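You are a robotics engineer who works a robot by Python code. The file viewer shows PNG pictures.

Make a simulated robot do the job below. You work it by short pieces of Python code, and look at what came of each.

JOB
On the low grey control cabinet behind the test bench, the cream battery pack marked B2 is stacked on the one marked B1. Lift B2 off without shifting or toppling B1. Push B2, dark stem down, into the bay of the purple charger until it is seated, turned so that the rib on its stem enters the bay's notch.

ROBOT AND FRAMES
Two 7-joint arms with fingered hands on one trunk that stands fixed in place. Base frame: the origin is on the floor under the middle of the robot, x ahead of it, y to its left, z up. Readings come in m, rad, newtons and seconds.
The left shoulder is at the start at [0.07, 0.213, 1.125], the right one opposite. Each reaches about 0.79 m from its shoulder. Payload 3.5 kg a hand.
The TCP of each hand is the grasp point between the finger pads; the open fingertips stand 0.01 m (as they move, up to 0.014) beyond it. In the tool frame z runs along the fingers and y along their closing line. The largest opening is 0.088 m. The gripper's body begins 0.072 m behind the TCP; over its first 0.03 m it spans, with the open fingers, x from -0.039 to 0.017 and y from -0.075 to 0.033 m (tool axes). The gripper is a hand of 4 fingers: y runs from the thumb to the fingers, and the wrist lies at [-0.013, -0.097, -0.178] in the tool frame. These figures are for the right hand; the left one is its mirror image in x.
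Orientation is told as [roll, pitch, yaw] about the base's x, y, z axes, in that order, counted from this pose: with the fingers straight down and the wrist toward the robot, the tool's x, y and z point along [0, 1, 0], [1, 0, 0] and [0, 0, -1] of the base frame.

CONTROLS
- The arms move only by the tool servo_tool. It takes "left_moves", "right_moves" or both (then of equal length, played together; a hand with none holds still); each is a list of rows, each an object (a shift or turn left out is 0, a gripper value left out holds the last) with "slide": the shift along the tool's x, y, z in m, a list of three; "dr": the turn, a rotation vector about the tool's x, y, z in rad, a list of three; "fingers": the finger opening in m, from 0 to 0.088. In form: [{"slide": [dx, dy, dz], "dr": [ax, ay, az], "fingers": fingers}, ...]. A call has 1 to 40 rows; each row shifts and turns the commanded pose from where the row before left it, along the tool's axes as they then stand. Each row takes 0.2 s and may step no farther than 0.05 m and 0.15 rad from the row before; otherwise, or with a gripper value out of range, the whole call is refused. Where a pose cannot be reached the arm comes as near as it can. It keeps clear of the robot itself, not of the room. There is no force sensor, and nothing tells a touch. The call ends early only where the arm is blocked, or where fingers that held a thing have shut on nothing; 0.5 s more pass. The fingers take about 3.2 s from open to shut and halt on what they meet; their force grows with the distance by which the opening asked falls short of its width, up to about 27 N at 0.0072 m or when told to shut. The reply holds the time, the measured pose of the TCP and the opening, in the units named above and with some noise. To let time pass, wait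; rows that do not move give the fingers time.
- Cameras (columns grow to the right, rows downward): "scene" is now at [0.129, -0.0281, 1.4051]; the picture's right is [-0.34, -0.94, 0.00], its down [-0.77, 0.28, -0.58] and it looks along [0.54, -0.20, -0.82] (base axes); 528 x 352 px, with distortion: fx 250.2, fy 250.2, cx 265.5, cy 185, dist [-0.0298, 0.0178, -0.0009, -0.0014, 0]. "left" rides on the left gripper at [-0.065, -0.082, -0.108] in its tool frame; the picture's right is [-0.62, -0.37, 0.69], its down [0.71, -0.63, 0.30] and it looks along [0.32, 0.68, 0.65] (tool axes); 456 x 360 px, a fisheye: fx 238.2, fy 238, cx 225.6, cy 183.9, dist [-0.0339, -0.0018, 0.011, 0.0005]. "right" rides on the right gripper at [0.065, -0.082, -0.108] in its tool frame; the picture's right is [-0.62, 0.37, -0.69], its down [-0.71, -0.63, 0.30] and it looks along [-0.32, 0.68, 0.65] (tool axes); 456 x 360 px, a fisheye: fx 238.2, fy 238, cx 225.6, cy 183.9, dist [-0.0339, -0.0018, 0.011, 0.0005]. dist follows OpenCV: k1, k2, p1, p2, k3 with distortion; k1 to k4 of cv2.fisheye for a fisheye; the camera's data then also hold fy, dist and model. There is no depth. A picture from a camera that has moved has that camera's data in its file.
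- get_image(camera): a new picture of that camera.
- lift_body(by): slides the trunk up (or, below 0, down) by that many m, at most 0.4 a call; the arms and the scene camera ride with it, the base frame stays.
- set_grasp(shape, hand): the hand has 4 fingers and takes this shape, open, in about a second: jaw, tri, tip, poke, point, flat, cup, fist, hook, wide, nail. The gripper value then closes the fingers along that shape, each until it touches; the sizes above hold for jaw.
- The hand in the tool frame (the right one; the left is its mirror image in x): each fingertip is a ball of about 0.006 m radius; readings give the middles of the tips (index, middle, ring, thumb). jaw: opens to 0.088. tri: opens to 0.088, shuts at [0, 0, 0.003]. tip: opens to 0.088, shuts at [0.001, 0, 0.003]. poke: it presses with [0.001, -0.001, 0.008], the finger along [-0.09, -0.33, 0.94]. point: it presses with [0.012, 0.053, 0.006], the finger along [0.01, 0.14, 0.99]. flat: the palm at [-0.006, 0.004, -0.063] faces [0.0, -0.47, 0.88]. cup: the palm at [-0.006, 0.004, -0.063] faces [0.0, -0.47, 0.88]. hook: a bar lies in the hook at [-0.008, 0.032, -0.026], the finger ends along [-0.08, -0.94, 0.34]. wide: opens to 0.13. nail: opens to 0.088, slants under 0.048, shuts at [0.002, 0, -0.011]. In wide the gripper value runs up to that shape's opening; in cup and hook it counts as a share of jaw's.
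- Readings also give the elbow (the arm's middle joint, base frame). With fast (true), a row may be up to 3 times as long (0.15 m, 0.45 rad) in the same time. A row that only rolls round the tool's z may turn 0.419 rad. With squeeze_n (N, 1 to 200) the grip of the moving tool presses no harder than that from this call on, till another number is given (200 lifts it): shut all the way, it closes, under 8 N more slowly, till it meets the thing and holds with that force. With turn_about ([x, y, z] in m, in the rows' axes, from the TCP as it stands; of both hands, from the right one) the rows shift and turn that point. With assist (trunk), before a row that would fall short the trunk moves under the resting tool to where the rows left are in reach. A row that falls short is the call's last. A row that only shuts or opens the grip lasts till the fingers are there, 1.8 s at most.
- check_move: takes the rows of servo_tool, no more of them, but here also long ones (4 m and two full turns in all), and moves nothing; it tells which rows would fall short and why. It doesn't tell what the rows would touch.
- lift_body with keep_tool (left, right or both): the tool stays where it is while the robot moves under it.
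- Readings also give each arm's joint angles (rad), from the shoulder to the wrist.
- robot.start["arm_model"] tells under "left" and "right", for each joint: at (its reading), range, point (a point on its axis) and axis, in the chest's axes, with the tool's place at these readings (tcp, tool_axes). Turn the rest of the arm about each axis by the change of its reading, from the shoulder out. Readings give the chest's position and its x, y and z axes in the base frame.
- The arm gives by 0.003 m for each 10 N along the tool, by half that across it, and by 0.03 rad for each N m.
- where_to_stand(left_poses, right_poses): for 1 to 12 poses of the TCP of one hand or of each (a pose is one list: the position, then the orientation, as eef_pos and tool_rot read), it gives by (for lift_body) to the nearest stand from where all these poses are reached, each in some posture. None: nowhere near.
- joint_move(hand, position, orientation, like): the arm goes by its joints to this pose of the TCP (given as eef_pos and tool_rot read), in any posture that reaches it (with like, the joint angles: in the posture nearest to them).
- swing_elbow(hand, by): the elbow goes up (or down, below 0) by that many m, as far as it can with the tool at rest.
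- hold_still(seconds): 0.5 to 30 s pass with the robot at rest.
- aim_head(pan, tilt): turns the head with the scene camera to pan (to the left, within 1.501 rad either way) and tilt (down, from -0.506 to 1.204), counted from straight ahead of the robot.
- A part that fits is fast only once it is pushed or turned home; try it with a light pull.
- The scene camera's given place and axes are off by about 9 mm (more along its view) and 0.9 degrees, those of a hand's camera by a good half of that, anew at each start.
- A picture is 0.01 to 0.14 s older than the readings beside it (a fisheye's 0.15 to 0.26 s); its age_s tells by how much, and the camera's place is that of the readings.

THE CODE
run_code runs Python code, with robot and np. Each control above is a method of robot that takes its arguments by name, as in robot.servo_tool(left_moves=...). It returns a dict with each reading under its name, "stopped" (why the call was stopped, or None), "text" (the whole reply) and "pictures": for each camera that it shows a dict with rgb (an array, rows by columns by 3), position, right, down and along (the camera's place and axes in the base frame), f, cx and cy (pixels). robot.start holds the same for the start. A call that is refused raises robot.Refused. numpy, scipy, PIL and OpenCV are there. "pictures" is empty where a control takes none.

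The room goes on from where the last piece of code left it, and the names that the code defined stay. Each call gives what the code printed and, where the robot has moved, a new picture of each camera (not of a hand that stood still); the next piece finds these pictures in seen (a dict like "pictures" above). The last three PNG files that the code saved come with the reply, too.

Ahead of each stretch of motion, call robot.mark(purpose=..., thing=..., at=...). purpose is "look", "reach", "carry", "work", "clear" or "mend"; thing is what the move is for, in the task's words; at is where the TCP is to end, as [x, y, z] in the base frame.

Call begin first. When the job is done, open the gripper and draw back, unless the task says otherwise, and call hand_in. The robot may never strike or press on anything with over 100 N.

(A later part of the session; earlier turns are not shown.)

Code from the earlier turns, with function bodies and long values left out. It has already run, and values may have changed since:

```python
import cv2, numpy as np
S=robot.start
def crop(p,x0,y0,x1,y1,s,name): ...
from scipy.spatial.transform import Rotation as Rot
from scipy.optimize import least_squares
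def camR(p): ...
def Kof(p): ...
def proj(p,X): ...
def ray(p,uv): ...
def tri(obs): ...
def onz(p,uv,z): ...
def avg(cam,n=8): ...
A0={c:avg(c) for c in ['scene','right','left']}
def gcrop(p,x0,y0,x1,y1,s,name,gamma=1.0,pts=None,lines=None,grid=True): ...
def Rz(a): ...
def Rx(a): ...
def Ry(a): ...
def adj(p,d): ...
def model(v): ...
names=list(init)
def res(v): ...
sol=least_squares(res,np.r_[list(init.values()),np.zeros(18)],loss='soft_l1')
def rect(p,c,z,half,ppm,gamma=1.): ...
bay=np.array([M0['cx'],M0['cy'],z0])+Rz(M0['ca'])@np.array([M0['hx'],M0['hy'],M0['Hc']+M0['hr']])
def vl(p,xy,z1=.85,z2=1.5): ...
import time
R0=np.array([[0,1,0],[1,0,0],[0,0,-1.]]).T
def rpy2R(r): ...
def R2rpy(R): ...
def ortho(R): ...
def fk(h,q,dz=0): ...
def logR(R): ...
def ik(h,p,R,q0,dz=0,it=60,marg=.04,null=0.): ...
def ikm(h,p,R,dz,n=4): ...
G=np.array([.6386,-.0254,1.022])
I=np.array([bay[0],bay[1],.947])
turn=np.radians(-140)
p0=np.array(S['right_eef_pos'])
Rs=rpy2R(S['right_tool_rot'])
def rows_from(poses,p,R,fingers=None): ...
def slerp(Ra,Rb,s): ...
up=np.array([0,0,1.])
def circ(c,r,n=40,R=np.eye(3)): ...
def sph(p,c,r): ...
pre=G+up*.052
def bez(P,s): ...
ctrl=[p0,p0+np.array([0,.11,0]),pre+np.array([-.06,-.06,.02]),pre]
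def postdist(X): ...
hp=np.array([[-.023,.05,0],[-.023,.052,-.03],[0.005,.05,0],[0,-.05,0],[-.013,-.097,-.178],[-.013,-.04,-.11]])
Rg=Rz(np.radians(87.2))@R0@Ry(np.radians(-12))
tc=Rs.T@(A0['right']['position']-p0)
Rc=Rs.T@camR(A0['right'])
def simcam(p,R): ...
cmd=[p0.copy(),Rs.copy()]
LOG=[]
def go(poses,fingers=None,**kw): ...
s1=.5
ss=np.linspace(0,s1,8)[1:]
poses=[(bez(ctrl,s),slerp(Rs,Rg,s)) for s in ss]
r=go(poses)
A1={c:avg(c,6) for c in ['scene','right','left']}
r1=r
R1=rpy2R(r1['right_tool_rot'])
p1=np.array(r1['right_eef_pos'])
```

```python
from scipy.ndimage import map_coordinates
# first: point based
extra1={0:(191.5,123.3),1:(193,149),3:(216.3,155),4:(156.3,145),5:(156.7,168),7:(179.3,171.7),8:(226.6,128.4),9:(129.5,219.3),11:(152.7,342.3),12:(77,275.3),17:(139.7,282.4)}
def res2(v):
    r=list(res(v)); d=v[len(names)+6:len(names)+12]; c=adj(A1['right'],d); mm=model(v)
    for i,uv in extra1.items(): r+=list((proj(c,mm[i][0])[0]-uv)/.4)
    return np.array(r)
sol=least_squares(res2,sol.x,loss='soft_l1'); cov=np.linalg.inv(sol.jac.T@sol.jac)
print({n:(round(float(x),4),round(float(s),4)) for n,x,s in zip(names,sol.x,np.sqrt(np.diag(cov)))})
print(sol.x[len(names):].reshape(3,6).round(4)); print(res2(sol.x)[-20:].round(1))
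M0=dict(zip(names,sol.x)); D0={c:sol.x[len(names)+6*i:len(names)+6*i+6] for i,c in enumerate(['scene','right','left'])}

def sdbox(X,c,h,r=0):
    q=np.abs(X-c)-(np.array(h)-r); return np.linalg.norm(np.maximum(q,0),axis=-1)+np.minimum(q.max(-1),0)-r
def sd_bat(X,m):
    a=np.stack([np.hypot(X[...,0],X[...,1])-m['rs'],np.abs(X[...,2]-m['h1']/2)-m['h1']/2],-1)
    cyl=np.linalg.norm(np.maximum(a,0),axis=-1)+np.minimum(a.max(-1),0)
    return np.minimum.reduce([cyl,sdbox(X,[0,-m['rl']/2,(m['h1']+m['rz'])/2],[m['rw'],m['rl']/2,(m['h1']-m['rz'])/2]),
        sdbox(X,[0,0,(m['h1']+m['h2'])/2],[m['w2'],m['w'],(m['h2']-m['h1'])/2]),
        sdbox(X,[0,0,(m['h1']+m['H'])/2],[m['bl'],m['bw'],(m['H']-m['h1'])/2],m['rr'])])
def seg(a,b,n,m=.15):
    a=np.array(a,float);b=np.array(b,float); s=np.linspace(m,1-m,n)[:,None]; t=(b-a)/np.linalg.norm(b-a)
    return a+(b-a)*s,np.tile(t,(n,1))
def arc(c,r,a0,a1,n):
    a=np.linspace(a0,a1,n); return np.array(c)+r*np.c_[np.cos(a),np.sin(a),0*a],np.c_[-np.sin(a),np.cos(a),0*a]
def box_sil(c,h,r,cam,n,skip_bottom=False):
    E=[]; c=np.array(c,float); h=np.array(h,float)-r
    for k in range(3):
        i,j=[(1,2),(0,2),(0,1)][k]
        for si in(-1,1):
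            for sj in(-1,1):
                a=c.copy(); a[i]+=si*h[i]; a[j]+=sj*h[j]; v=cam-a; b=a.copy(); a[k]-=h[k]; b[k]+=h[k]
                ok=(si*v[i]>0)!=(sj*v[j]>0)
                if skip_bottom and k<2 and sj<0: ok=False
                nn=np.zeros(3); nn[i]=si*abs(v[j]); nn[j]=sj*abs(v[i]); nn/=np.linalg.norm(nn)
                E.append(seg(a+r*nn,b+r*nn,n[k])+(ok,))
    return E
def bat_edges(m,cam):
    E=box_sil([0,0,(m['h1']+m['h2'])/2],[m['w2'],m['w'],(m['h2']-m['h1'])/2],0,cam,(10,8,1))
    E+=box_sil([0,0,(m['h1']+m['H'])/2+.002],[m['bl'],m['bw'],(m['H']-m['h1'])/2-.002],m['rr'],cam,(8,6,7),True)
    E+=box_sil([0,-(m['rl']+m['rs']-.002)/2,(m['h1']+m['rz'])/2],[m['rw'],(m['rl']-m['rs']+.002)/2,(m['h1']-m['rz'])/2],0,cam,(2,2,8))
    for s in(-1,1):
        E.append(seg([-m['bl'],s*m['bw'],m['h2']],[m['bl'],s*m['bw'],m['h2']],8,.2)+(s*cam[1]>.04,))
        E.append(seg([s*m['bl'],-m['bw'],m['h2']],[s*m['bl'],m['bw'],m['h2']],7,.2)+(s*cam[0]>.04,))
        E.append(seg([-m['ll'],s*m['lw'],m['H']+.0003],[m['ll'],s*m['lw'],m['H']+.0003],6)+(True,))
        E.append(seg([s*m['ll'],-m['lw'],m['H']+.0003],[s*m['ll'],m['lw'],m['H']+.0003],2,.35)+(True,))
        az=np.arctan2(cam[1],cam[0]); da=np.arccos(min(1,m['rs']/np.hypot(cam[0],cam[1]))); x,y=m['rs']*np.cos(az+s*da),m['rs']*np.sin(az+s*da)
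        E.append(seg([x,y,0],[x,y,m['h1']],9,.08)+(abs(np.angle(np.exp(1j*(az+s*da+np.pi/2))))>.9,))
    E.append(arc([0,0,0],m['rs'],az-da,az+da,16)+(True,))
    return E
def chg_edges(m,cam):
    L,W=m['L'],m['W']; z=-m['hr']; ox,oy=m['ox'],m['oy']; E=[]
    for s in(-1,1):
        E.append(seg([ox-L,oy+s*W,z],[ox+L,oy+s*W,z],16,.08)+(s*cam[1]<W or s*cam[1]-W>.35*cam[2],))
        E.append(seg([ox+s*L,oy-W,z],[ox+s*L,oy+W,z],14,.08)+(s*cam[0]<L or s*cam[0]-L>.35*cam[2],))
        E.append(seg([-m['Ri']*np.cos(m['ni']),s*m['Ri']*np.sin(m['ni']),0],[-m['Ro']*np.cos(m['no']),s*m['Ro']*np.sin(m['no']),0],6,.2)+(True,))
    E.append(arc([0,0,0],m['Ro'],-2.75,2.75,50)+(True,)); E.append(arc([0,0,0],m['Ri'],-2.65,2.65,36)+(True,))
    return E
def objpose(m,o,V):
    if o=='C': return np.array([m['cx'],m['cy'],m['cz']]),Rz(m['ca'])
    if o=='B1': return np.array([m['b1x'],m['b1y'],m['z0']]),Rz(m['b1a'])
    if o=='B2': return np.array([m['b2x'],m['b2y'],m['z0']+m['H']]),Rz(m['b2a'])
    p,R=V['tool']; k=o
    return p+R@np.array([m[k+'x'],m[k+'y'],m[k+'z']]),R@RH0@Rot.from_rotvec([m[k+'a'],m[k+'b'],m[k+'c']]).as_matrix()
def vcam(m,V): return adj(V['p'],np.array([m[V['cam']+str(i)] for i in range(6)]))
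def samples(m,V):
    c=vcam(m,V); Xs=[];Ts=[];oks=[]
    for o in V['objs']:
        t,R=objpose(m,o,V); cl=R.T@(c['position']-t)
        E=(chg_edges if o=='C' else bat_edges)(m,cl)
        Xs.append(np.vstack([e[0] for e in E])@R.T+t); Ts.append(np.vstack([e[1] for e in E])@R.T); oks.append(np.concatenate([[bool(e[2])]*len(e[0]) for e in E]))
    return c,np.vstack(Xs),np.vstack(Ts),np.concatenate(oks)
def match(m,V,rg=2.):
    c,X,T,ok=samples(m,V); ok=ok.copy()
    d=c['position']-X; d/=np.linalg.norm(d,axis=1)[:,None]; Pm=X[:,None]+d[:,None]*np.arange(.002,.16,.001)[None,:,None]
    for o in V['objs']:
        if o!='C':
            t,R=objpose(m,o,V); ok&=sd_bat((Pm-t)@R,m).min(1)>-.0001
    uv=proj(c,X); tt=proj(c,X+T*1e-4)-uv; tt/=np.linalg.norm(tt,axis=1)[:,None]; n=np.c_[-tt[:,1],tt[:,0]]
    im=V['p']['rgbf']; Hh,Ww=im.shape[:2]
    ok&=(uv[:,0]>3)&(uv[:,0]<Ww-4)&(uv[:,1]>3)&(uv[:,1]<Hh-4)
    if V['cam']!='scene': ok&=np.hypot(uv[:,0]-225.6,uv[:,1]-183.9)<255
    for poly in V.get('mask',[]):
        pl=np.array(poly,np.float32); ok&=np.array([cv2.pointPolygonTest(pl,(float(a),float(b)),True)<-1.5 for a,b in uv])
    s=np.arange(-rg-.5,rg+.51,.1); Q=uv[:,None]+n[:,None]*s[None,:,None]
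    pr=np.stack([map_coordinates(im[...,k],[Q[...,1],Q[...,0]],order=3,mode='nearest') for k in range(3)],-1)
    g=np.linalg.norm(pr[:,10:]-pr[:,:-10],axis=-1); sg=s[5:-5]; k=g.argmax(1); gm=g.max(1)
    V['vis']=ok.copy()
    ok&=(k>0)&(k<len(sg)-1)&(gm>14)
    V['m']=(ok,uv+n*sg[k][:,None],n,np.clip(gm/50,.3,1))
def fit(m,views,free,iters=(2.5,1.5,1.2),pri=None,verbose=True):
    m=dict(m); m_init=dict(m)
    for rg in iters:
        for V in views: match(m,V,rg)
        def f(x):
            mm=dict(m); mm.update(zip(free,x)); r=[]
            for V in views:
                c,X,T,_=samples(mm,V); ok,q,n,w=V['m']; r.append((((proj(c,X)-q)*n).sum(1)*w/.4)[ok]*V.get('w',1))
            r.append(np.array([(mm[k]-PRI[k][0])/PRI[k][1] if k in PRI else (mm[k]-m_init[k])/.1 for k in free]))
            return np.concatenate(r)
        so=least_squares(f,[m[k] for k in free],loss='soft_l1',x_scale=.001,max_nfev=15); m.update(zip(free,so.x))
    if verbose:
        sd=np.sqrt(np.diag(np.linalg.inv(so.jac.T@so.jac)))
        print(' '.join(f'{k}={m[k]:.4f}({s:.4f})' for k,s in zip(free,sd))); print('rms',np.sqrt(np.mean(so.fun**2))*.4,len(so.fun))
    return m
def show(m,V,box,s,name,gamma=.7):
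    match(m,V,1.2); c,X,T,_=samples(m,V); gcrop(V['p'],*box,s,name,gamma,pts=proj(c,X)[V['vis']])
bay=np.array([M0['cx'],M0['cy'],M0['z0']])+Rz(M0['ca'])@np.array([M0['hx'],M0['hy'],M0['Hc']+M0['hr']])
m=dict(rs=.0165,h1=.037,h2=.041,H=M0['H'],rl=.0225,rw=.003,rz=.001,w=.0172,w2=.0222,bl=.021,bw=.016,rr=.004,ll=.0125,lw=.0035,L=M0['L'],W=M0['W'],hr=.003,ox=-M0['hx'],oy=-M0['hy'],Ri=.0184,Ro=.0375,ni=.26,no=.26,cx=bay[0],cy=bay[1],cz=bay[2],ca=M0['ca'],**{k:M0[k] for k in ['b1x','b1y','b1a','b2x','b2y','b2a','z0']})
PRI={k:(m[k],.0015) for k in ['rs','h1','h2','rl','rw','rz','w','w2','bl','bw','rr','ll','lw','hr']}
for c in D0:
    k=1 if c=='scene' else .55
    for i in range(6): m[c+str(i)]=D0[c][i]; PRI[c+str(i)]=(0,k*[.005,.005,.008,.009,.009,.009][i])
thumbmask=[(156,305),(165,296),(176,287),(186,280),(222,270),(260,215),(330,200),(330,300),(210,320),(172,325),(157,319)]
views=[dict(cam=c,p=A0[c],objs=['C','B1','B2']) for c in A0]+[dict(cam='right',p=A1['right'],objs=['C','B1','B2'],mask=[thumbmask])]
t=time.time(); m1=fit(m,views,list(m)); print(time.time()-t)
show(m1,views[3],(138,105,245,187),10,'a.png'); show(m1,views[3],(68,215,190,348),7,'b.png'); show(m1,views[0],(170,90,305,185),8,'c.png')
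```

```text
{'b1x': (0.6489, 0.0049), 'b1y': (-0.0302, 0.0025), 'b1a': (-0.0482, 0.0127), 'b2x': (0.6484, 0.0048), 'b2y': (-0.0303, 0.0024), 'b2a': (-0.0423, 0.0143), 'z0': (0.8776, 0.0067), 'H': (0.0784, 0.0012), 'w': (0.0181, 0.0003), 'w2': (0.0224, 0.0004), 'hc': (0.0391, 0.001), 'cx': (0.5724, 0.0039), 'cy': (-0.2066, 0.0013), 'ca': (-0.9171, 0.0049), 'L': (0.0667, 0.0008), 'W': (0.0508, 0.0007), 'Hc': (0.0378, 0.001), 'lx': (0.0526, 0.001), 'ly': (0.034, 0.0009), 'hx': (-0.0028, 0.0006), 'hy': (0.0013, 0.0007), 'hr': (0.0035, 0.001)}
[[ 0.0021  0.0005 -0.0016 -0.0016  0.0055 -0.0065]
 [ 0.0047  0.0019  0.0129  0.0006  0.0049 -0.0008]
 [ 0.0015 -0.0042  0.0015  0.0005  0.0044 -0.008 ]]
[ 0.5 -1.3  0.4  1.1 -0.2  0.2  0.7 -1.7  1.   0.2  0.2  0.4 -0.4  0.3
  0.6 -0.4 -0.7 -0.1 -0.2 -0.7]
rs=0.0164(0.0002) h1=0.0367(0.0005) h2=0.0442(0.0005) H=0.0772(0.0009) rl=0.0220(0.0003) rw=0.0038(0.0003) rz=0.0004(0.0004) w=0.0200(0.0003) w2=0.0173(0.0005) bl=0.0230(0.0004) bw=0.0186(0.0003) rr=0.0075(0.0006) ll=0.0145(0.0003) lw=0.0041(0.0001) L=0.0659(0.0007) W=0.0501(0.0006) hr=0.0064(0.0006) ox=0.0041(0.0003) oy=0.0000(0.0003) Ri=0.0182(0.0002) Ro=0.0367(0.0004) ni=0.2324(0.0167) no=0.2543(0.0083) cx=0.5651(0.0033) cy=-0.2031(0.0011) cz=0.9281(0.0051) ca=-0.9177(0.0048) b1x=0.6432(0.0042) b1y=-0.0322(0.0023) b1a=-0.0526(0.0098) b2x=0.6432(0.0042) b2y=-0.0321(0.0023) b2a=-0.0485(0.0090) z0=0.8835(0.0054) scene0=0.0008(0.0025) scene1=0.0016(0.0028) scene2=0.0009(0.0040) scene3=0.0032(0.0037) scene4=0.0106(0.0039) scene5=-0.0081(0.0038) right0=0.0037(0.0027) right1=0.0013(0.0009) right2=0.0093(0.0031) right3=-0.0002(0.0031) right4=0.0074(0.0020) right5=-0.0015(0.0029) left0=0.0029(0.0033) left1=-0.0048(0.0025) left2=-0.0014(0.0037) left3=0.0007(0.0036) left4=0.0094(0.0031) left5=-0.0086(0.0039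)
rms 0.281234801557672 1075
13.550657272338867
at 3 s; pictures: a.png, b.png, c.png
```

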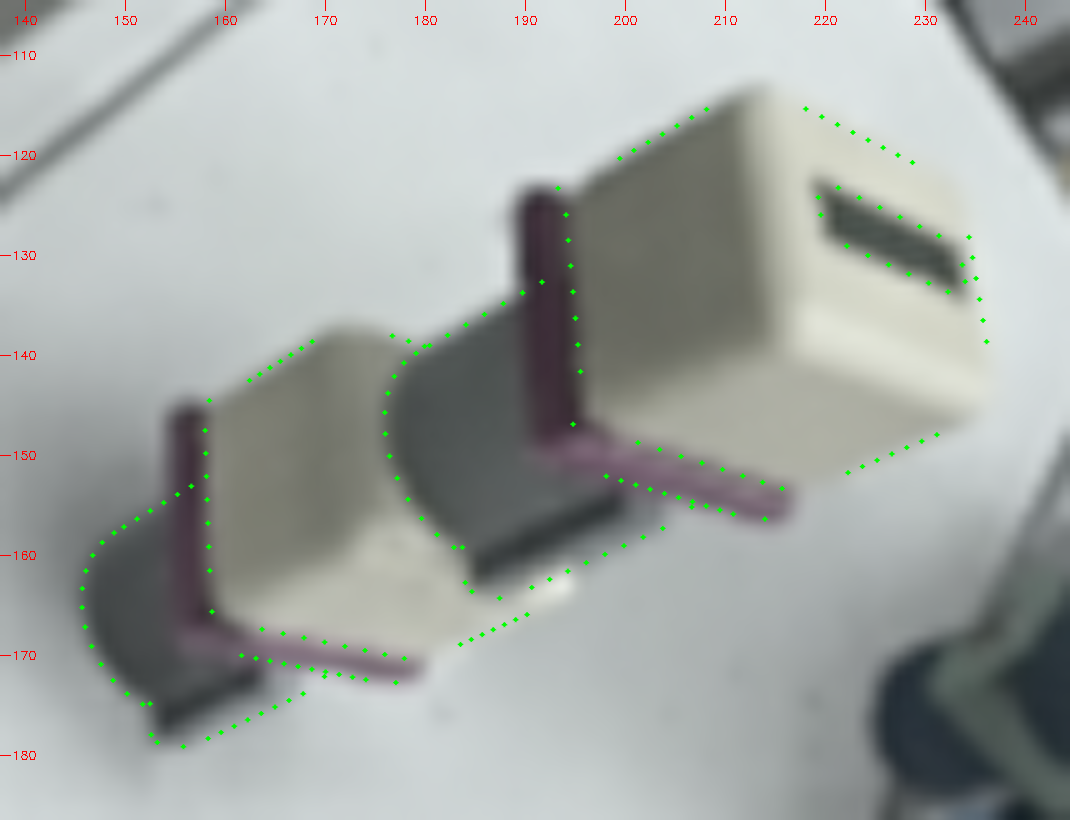

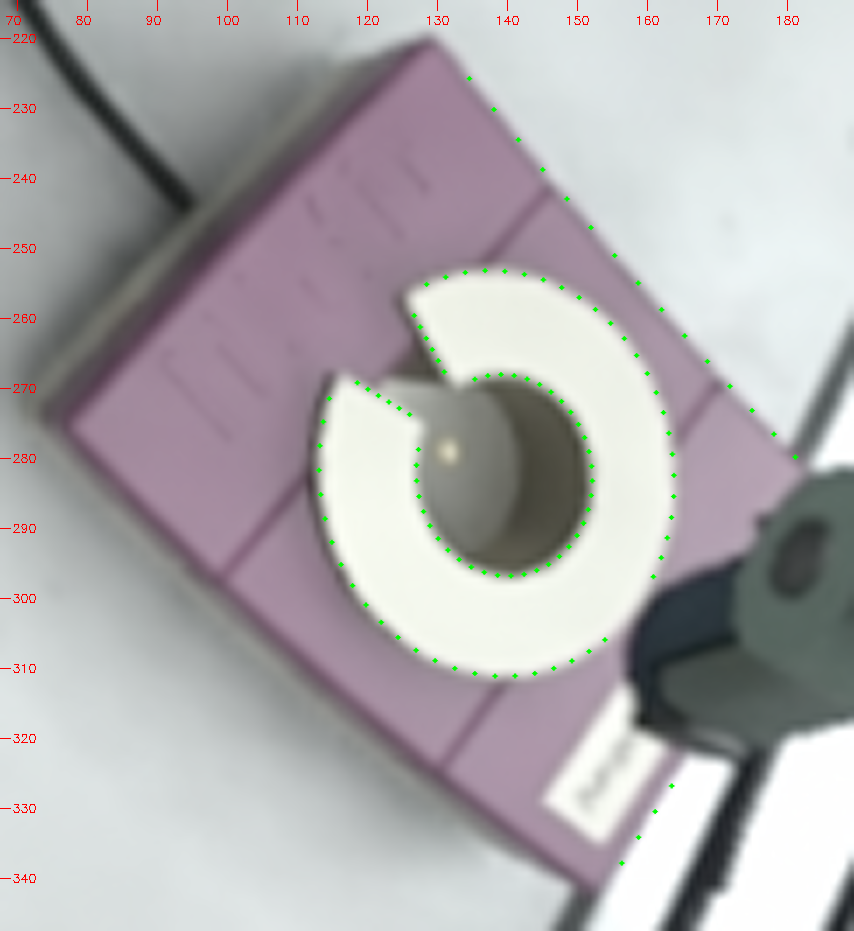

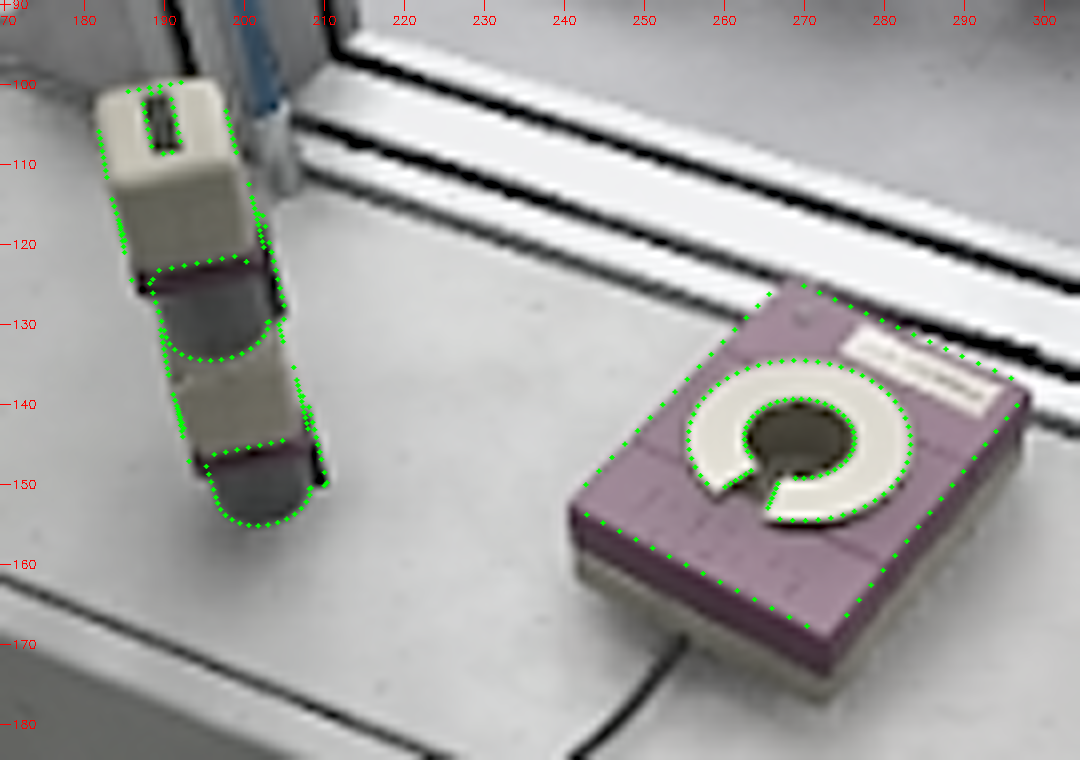

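```python
m2=dict(m1); m2.update(w2=.0232,w=.019,h1=.0375,h2=.042,bl=.022,bw=.018,rr=.005)
for k in ['w2','w','h1','h2','bl','bw','rr']: PRI[k]=(m2[k],.0006)
m2=fit(m2,views,list(m2),iters=(1.2,1.,1.))
m=m2
Rg=Rz(np.pi/2+m['b2a'])@R0@Ry(np.radians(-12))
def grasp_of(m,Rg): return np.array([m['b2x'],m['b2y'],m['z0']+m['H']+.056])-Rg@np.array([-.006,0,.005])
G=grasp_of(m,Rg); print('G',G)
pre2=G+up*.045
ss=np.linspace(.5,1,8)[1:]
poses=[(bez(ctrl,s)+(pre2-pre)*((s-.5)*2)**2,slerp(cmd[1],Rg,(s-.5)*2)) for s in ss]
ck=robot.check_move(right_moves=rows_from(poses,*cmd))['text']; print(ck)
assert ck.startswith('every') and np.linalg.norm(G-[.638,-.032,1.021])<.012
robot.mark(purpose='reach',thing='battery pack B2',at=[float(x) for x in G])
r2=go(poses,fingers=np.linspace(.088,.066,8)[1:])
A2={c:avg(c,6) for c in ['scene','right','left']}
V2=dict(cam='right',p=A2['right'],objs=['B1','B2'])
show(m,V2,(60,140,280,330),5,'a.png')
def tipsw(r): return np.array(r['right_eef_pos'])+np.array(r['right_fingertips'])@rpy2R(r['right_tool_rot']).T
gcrop(A2['scene'],150,50,240,160,10,'b.png',.7,lines=[sph(vcam(m,dict(cam='scene',p=A2['scene'])),t,.006) for t in tipsw(r2)])
gcrop(A2['left'],280,0,410,140,8,'c.png',.7,lines=[sph(vcam(m,dict(cam='left',p=A2['left'])),t,.006) for t in tipsw(r2)])
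```

```text
rs=0.0163(0.0002) h1=0.0339(0.0004) h2=0.0439(0.0005) H=0.0774(0.0008) rl=0.0221(0.0003) rw=0.0037(0.0003) rz=0.0007(0.0004) w=0.0185(0.0002) w2=0.0222(0.0003) bl=0.0226(0.0003) bw=0.0183(0.0002) rr=0.0063(0.0006) ll=0.0145(0.0003) lw=0.0041(0.0001) L=0.0660(0.0006) W=0.0501(0.0005) hr=0.0067(0.0005) ox=0.0042(0.0003) oy=0.0002(0.0003) Ri=0.0182(0.0002) Ro=0.0367(0.0004) ni=0.2318(0.0166) no=0.2552(0.0081) cx=0.5651(0.0030) cy=-0.2028(0.0012) cz=0.9283(0.0047) ca=-0.9160(0.0049) b1x=0.6432(0.0037) b1y=-0.0316(0.0022) b1a=-0.0564(0.0087) b2x=0.6433(0.0037) b2y=-0.0313(0.0022) b2a=-0.0468(0.0082) z0=0.8830(0.0050) scene0=0.0007(0.0024) scene1=0.0016(0.0027) scene2=0.0005(0.0036) scene3=0.0032(0.0035) scene4=0.0106(0.0038) scene5=-0.0099(0.0039) right0=0.0035(0.0025) right1=0.0009(0.0009) right2=0.0091(0.0029) right3=-0.0000(0.0032) right4=0.0082(0.0019) right5=-0.0029(0.0030) left0=0.0022(0.0029) left1=-0.0040(0.0024) left2=-0.0007(0.0034) left3=0.0020(0.0038) left4=0.0110(0.0030) left5=-0.0093(0.0040)
rms 0.23421577231741272 1099
G [ 0.63642217 -0.03101015  1.02001791]
every row is in reach
right fingertips at the last pose, as now bent (base frame): [[0.632, 0.019, 1.064], [0.646, 0.02, 1.066], [0.659, 0.019, 1.071], [0.632, -0.08, 1.066]]
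None
time: 4.7
right_eef_pos: [0.634, -0.0303, 1.0683]
right_tool_rot: [-0.208, 0.003, 1.525]
right_gripper_width: 0.0696
right_shape: jaw
right_fingertips: [[0.0041, 0.0388, 0.0051], [-0.0089, 0.0395, 0.0031], [-0.0229, 0.0394, -0.0002], [0.0, -0.0391, 0.0026]]
right_joint angles: [2.122, 0.14, 0.864, 0.89, 0.417, -0.977, -1.721]
right_elbow: [0.3309, -0.2318, 1.2615]
right joints allow a turn about the tool's z of: [2.094, -0.349]
trunk travel left (down, up): [-0.688, 0.152]
chest position: [0.0038, 0.0011, 1.124]
chest axes: [[1.0, 0.0, -0.0031], [0.0, 1.0, 0.0], [0.0031, 0.0, 1.0]]
head pan, tilt: [-0.346, 0.953]
cmd [ 0.6364 -0.031   1.065 ] [-0.209  0.     1.524]
at 5 s; pictures: scene, right, a.png, b.png, c.png
```

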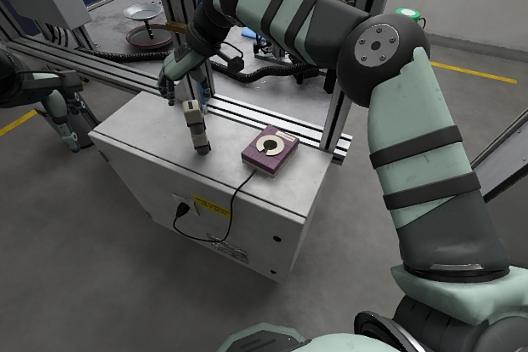

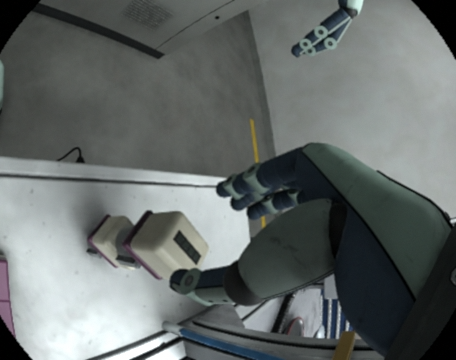

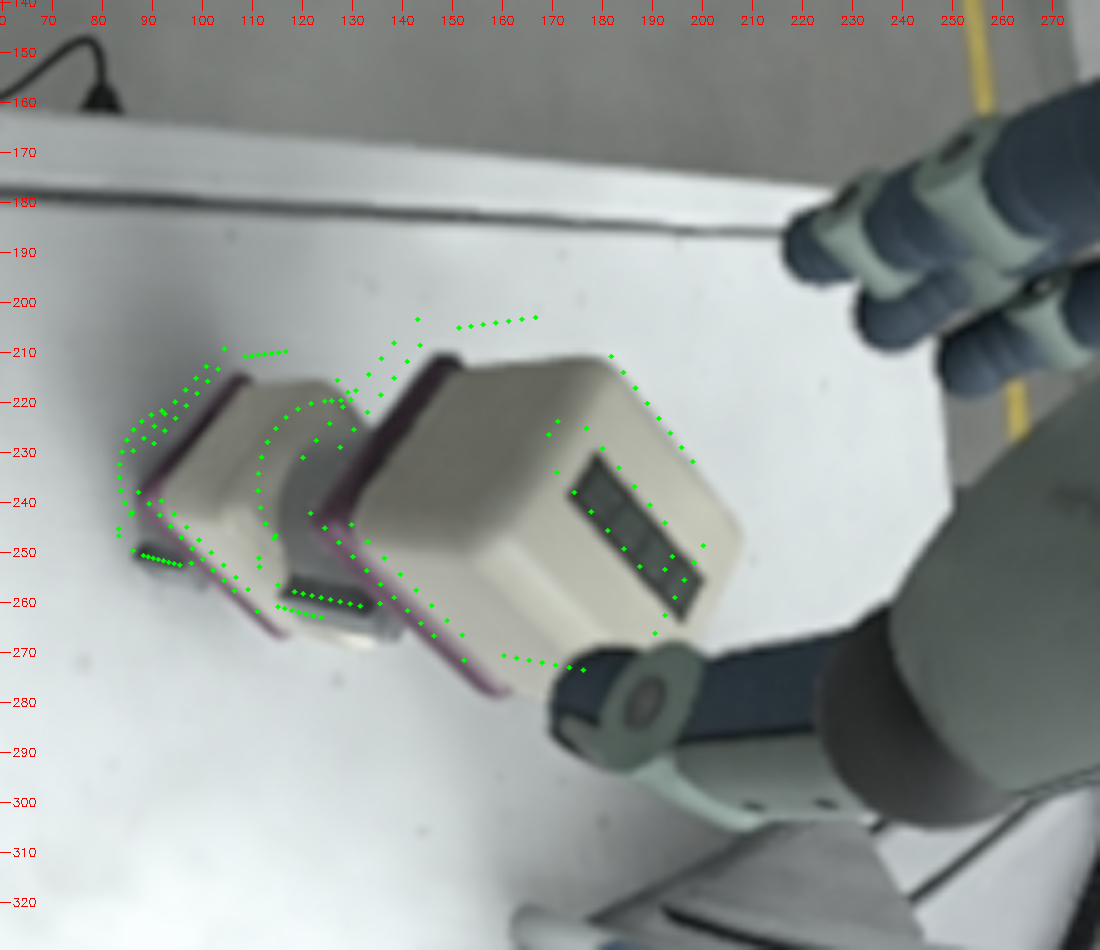

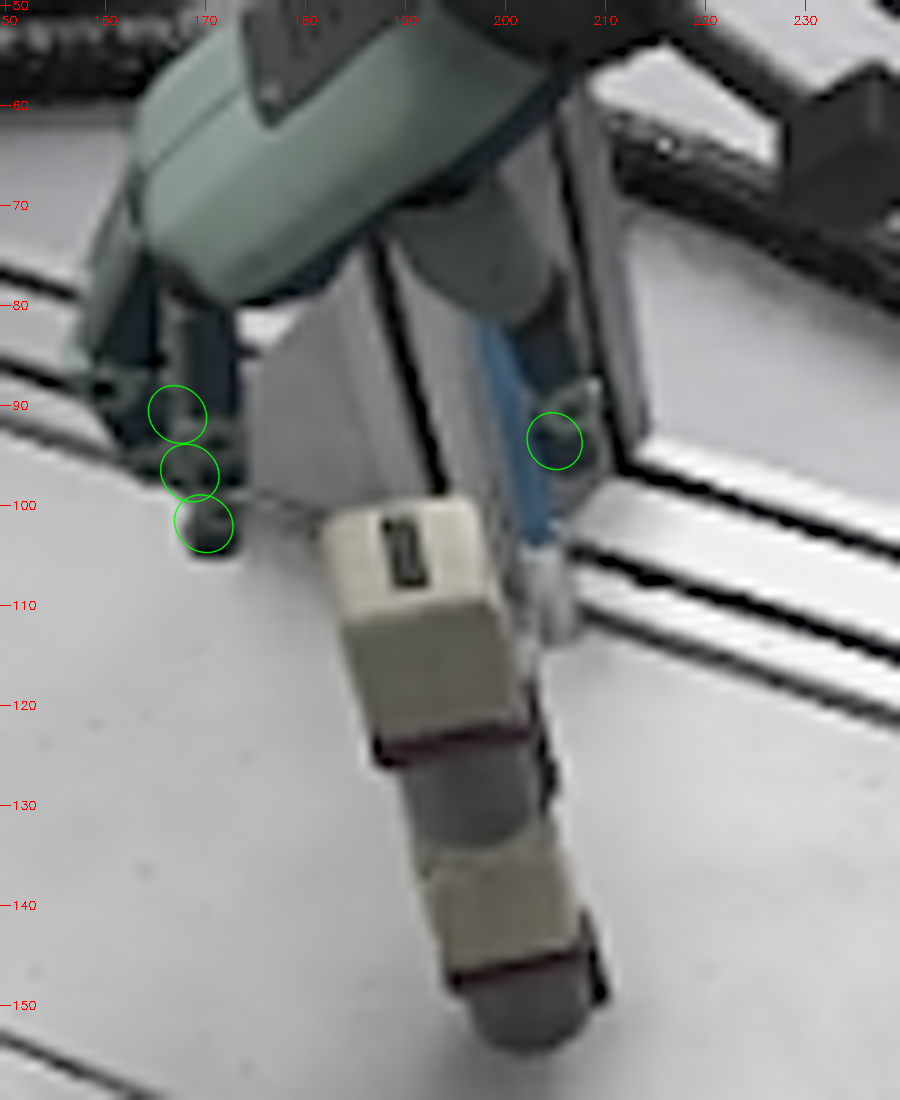

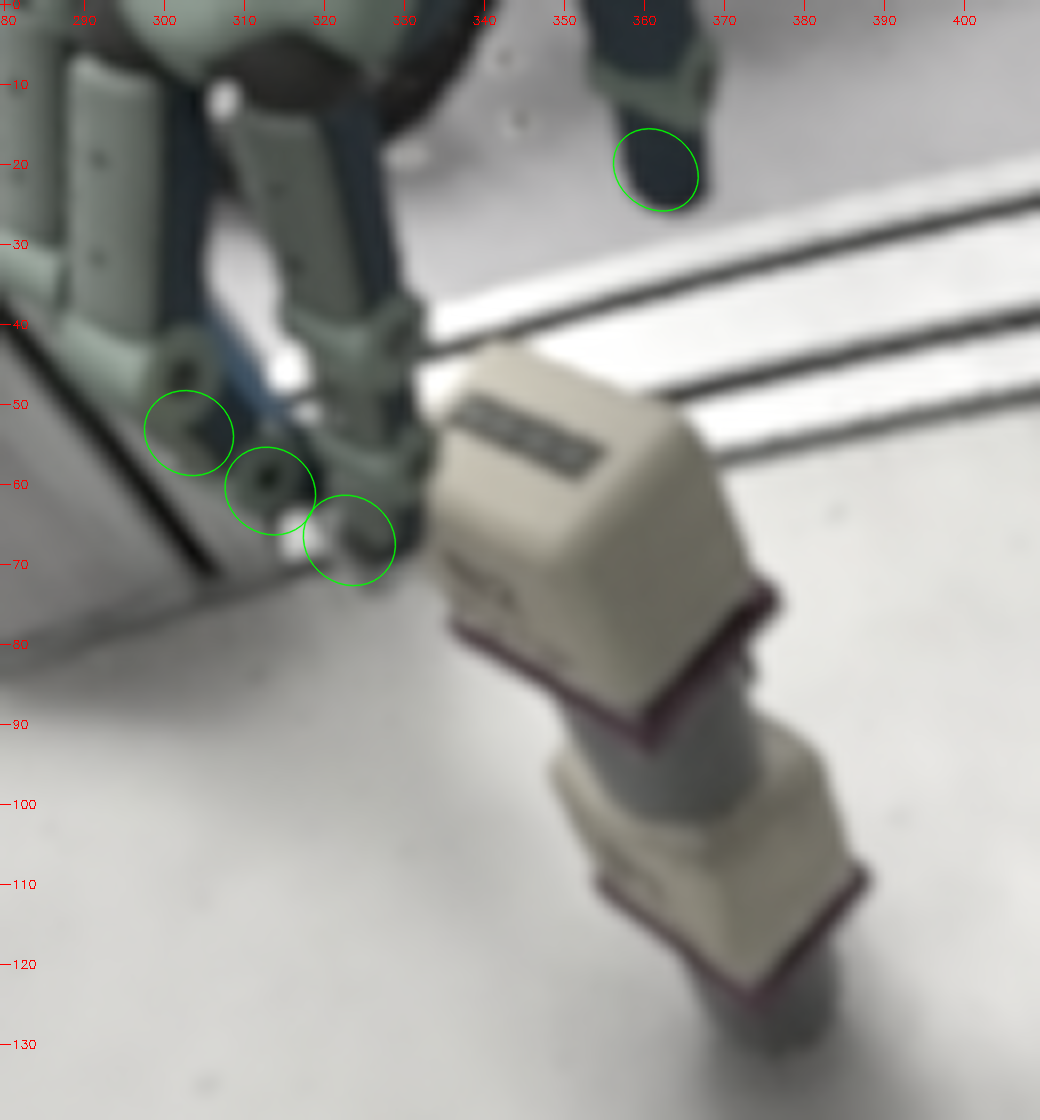

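```python
R2=rpy2R(r2['right_tool_rot']); p2=np.array(r2['right_eef_pos'])
tcs=[R.T@(A['right']['position']-p) for A,p,R in [(A0,p0,Rs),(A1,p1,R1),(A2,p2,R2)]]; print(np.array(tcs))
tc=np.mean(tcs,0); Rc=ortho(sum(R.T@camR(A['right']) for A,R in [(A0,Rs),(A1,R1),(A2,R2)]))
def toolpose(A):
    R=camR(A['right'])@Rc.T; return A['right']['position']-R@tc,R
def truetool(m,k):
    p,R=toolpose(AS[k]); d=np.array([m.get(f's{k}_{i}',0) for i in range(6)]); return p+d[:3],Rot.from_rotvec(d[3:]).as_matrix()@R
def vcam(m,V):
    q=V['p']
    if V['cam']=='right':
        p,R=truetool(m,V['k']); q=dict(q); q['position']=p+R@tc; q['right'],q['down'],q['along']=(R@Rc).T
    return adj(q,np.array([m[V['cam']+str(i)] for i in range(6)]))
AS={0:A0,1:A1,2:A2}; RD={0:S,1:r1,2:r2}
for V,k in zip(views,[0,0,0,1]): V['k']=k
V2['k']=2; V2['mask']=[[(168,280),(172,271),(180,267),(200,266),(230,262),(230,310),(170,295)]]
def addslack(m,k,sp=.0012,sr=.003):
    for i in range(6): m.setdefault(f's{k}_{i}',0.); PRI[f's{k}_{i}']=(0,sp if i<3 else sr)
for k in AS: addslack(m,k)
TIPOBS=[(2,'left',3,(362.7,20.3),.8),(2,'left',0,(326.7,64.5),1.),(2,'scene',0,(170.7,102.3),.5),
 (2,'right',0,(223.5,189.3),1.2),(2,'right',1,(237.9,202.3),1.2),(2,'right',2,(254.2,211.7),1.2),(2,'right',3,(180.5,280.5),3.),
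 (0,'right',0,(232.3,176.7),1.2),(0,'right',1,(243.5,190),1.2),(0,'right',2,(257.5,201.5),1.2),(0,'right',3,(168.5,308),4.),(0,'scene',3,(361,122.5),.8)]
PTOBS=[]
def extra(mm):
    r=[]
    for k,c,i,uv,s in TIPOBS:
        p,R=truetool(mm,k); X=p+R@np.array(RD[k]['right_fingertips'][i])
        r+=list((proj(vcam(mm,dict(cam=c,p=AS[k][c],k=k)),X)[0]-uv)/s)
    for V,o,fx,uv,s in PTOBS:
        t,R=objpose(mm,o,V); r+=list((proj(vcam(mm,V),t+R@np.array(fx(mm)))[0]-uv)/s)
    return np.array(r)
def fit(m,views,free,iters=(2.5,1.5,1.2),verbose=True,rematch=True):
    m=dict(m); m_init=dict(m)
    for rg in iters:
        if rematch:
            for V in views: match(m,V,rg)
        def f(x):
            mm=dict(m); mm.update(zip(free,x)); r=[]
            for V in views:
                c,X,T,_=samples(mm,V); ok,q,n,w=V['m']; e=(((proj(c,X)-q)*n).sum(1)*w/.4)[ok]
                r.append(e/(1+e*e/2)**.25*V.get('w',1))
            r.append(extra(mm))
            r.append(np.array([(mm[k]-PRI[k][0])/PRI[k][1] if k in PRI else (mm[k]-m_init[k])/.1 for k in free]))
            return np.concatenate(r)
        so=least_squares(f,[m[k] for k in free],x_scale=.001,max_nfev=12); m.update(zip(free,so.x))
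    if verbose:
        sd=np.sqrt(np.diag(np.linalg.inv(so.jac.T@so.jac)))
        print(' '.join(f'{k}={m[k]:.4f}({s:.4f})' for k,s in zip(free,sd))); print('rms',np.sqrt(np.mean(so.fun**2))*.4,len(so.fun)); print(extra(m).round(1))
    return m
PTOBS=[(V2,'B2',lambda m:(0,0,m['H']),(186.7,246.8),.3),(V2,'B2',lambda m:(-m['w2'],-m['w'],.039),(124,243.5),.7),(V2,'B1',lambda m:(-m['w2'],-m['w'],.039),(88,238),.7),(V2,'B1',lambda m:(-m['w2'],m['w'],.039),(108,214),.7)]
m3=fit(m,views,list(m),iters=(1.,))
PTOBS=[]
views.append(V2)
m3=fit(m3,views,list(m),iters=(1.5,1.1))
show(m3,V2,(70,190,230,300),7,'a.png')
gcrop(A2['scene'],150,50,240,160,10,'b.png',.5,lines=[sph(vcam(m3,dict(cam='scene',p=A2['scene'])),t,.006) for t in tipsw(r2)])
gcrop(A2['left'],280,0,410,140,8,'c.png',.7,lines=[sph(vcam(m3,dict(cam='left',p=A2['left'])),t,.006) for t in tipsw(r2)],pts=proj(*samples(m3,dict(cam='left',p=A2['left'],objs=['B2']))[:2]))
print(truetool(m3,2)[0],toolpose(A2)[0],R2rpy(truetool(m3,2)[1]),grasp_of(m3,Rg))
```

```text
[[ 0.06591877 -0.08342873 -0.10931859]
 [ 0.06702608 -0.08333025 -0.10968078]
 [ 0.06476003 -0.08169024 -0.10846641]]
rs=0.0165(0.0001) h1=0.0347(0.0003) h2=0.0442(0.0003) H=0.0786(0.0004) rl=0.0225(0.0002) rw=0.0035(0.0002) rz=0.0007(0.0004) w=0.0187(0.0001) w2=0.0226(0.0002) bl=0.0225(0.0002) bw=0.0184(0.0001) rr=0.0056(0.0004) ll=0.0147(0.0003) lw=0.0041(0.0001) L=0.0667(0.0003) W=0.0508(0.0002) hr=0.0065(0.0005) ox=0.0041(0.0003) oy=0.0001(0.0003) Ri=0.0184(0.0001) Ro=0.0372(0.0002) ni=0.2336(0.0161) no=0.2531(0.0079) cx=0.5693(0.0010) cy=-0.2015(0.0008) cz=0.9235(0.0013) ca=-0.9197(0.0036) b1x=0.6489(0.0011) b1y=-0.0283(0.0009) b1a=-0.0614(0.0074) b2x=0.6490(0.0011) b2y=-0.0282(0.0009) b2a=-0.0531(0.0067) z0=0.8778(0.0015) scene0=-0.0022(0.0022) scene1=0.0022(0.0021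) scene2=-0.0024(0.0021) scene3=0.0022(0.0031) scene4=0.0103(0.0031) scene5=-0.0071(0.0026) right0=0.0031(0.0005) right1=-0.0016(0.0006) right2=0.0111(0.0010) right3=-0.0024(0.0030) right4=0.0069(0.0026) right5=-0.0001(0.0025) left0=-0.0014(0.0012) left1=-0.0024(0.0013) left2=0.0030(0.0012) left3=0.0033(0.0032) left4=0.0088(0.0023) left5=-0.0070(0.0026) s0_0=-0.0007(0.0009) s0_1=-0.0010(0.0010) s0_2=0.0000(0.0009) s0_3=0.0000(0.0023) s0_4=0.0005(0.0023) s0_5=0.0009(0.0021) s1_0=0.0013(0.0008) s1_1=-0.0004(0.0007) s1_2=0.0001(0.0008) s1_3=-0.0005(0.0022) s1_4=-0.0014(0.0024) s1_5=-0.0016(0.0021) s2_0=-0.0011(0.0009) s2_1=0.0013(0.0009) s2_2=-0.0003(0.0009) s2_3=0.0004(0.0027) s2_4=-0.0007(0.0027) s2_5=0.0005(0.0029)
rms 0.21970555838048594 1155
[ 2.1 -0.2 -0.3  2.  -0.2  0.2  1.3 -0.4  0.6 -1.8 -0.8  0.4 -0.6  2.9
  0.6  0.3  0.6  0.8 -0.6  1.3  0.7 -0.5 -0.5 -0.3 -0.6 -0.9 -0.7 -0.2
  0.1  1.   1.2  0.1]
rs=0.0165(0.0001) h1=0.0347(0.0003) h2=0.0442(0.0003) H=0.0787(0.0004) rl=0.0225(0.0002) rw=0.0034(0.0002) rz=0.0006(0.0004) w=0.0188(0.0001) w2=0.0227(0.0002) bl=0.0223(0.0002) bw=0.0184(0.0001) rr=0.0051(0.0003) ll=0.0147(0.0002) lw=0.0042(0.0001) L=0.0668(0.0003) W=0.0508(0.0002) hr=0.0065(0.0005) ox=0.0041(0.0003) oy=0.0001(0.0003) Ri=0.0185(0.0001) Ro=0.0373(0.0002) ni=0.2325(0.0161) no=0.2532(0.0079) cx=0.5702(0.0010) cy=-0.2017(0.0008) cz=0.9228(0.0013) ca=-0.9189(0.0035) b1x=0.6498(0.0011) b1y=-0.0282(0.0009) b1a=-0.0569(0.0063) b2x=0.6500(0.0011) b2y=-0.0281(0.0009) b2a=-0.0525(0.0056) z0=0.8768(0.0015) scene0=-0.0020(0.0022) scene1=0.0018(0.0021) scene2=-0.0019(0.0021) scene3=0.0019(0.0031) scene4=0.0098(0.0030) scene5=-0.0078(0.0026) right0=0.0030(0.0005) right1=-0.0015(0.0006) right2=0.0130(0.0008) right3=-0.0019(0.0028) right4=0.0068(0.0023) right5=-0.0004(0.0024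) left0=-0.0015(0.0012) left1=-0.0021(0.0013) left2=0.0035(0.0012) left3=0.0039(0.0031) left4=0.0082(0.0022) left5=-0.0082(0.0025) s0_0=-0.0008(0.0009) s0_1=-0.0008(0.0010) s0_2=0.0007(0.0008) s0_3=0.0004(0.0022) s0_4=0.0008(0.0023) s0_5=0.0014(0.0021) s1_0=0.0007(0.0007) s1_1=-0.0009(0.0007) s1_2=0.0009(0.0007) s1_3=-0.0006(0.0020) s1_4=-0.0014(0.0023) s1_5=-0.0014(0.0021) s2_0=-0.0003(0.0009) s2_1=0.0016(0.0009) s2_2=-0.0018(0.0008) s2_3=0.0001(0.0022) s2_4=-0.0008(0.0022) s2_5=0.0003(0.0028)
rms 0.22353789524406872 1293
[ 2.5  0.7  0.2  2.6 -0.1  1.   1.5 -0.5  0.9 -1.7 -0.4  0.6 -0.7  3.3
  0.8  0.1  0.9  0.7 -0.1  1.4  0.6 -0.1 -0.1 -0.4]
[ 0.63520935 -0.02789314  1.06610923] [ 0.63551286 -0.02946156  1.06786526] [-0.20977922  0.00381017  1.52383439] [ 0.64309037 -0.02774702  1.01516914]
at 5 s; pictures: a.png, b.png, c.png
```

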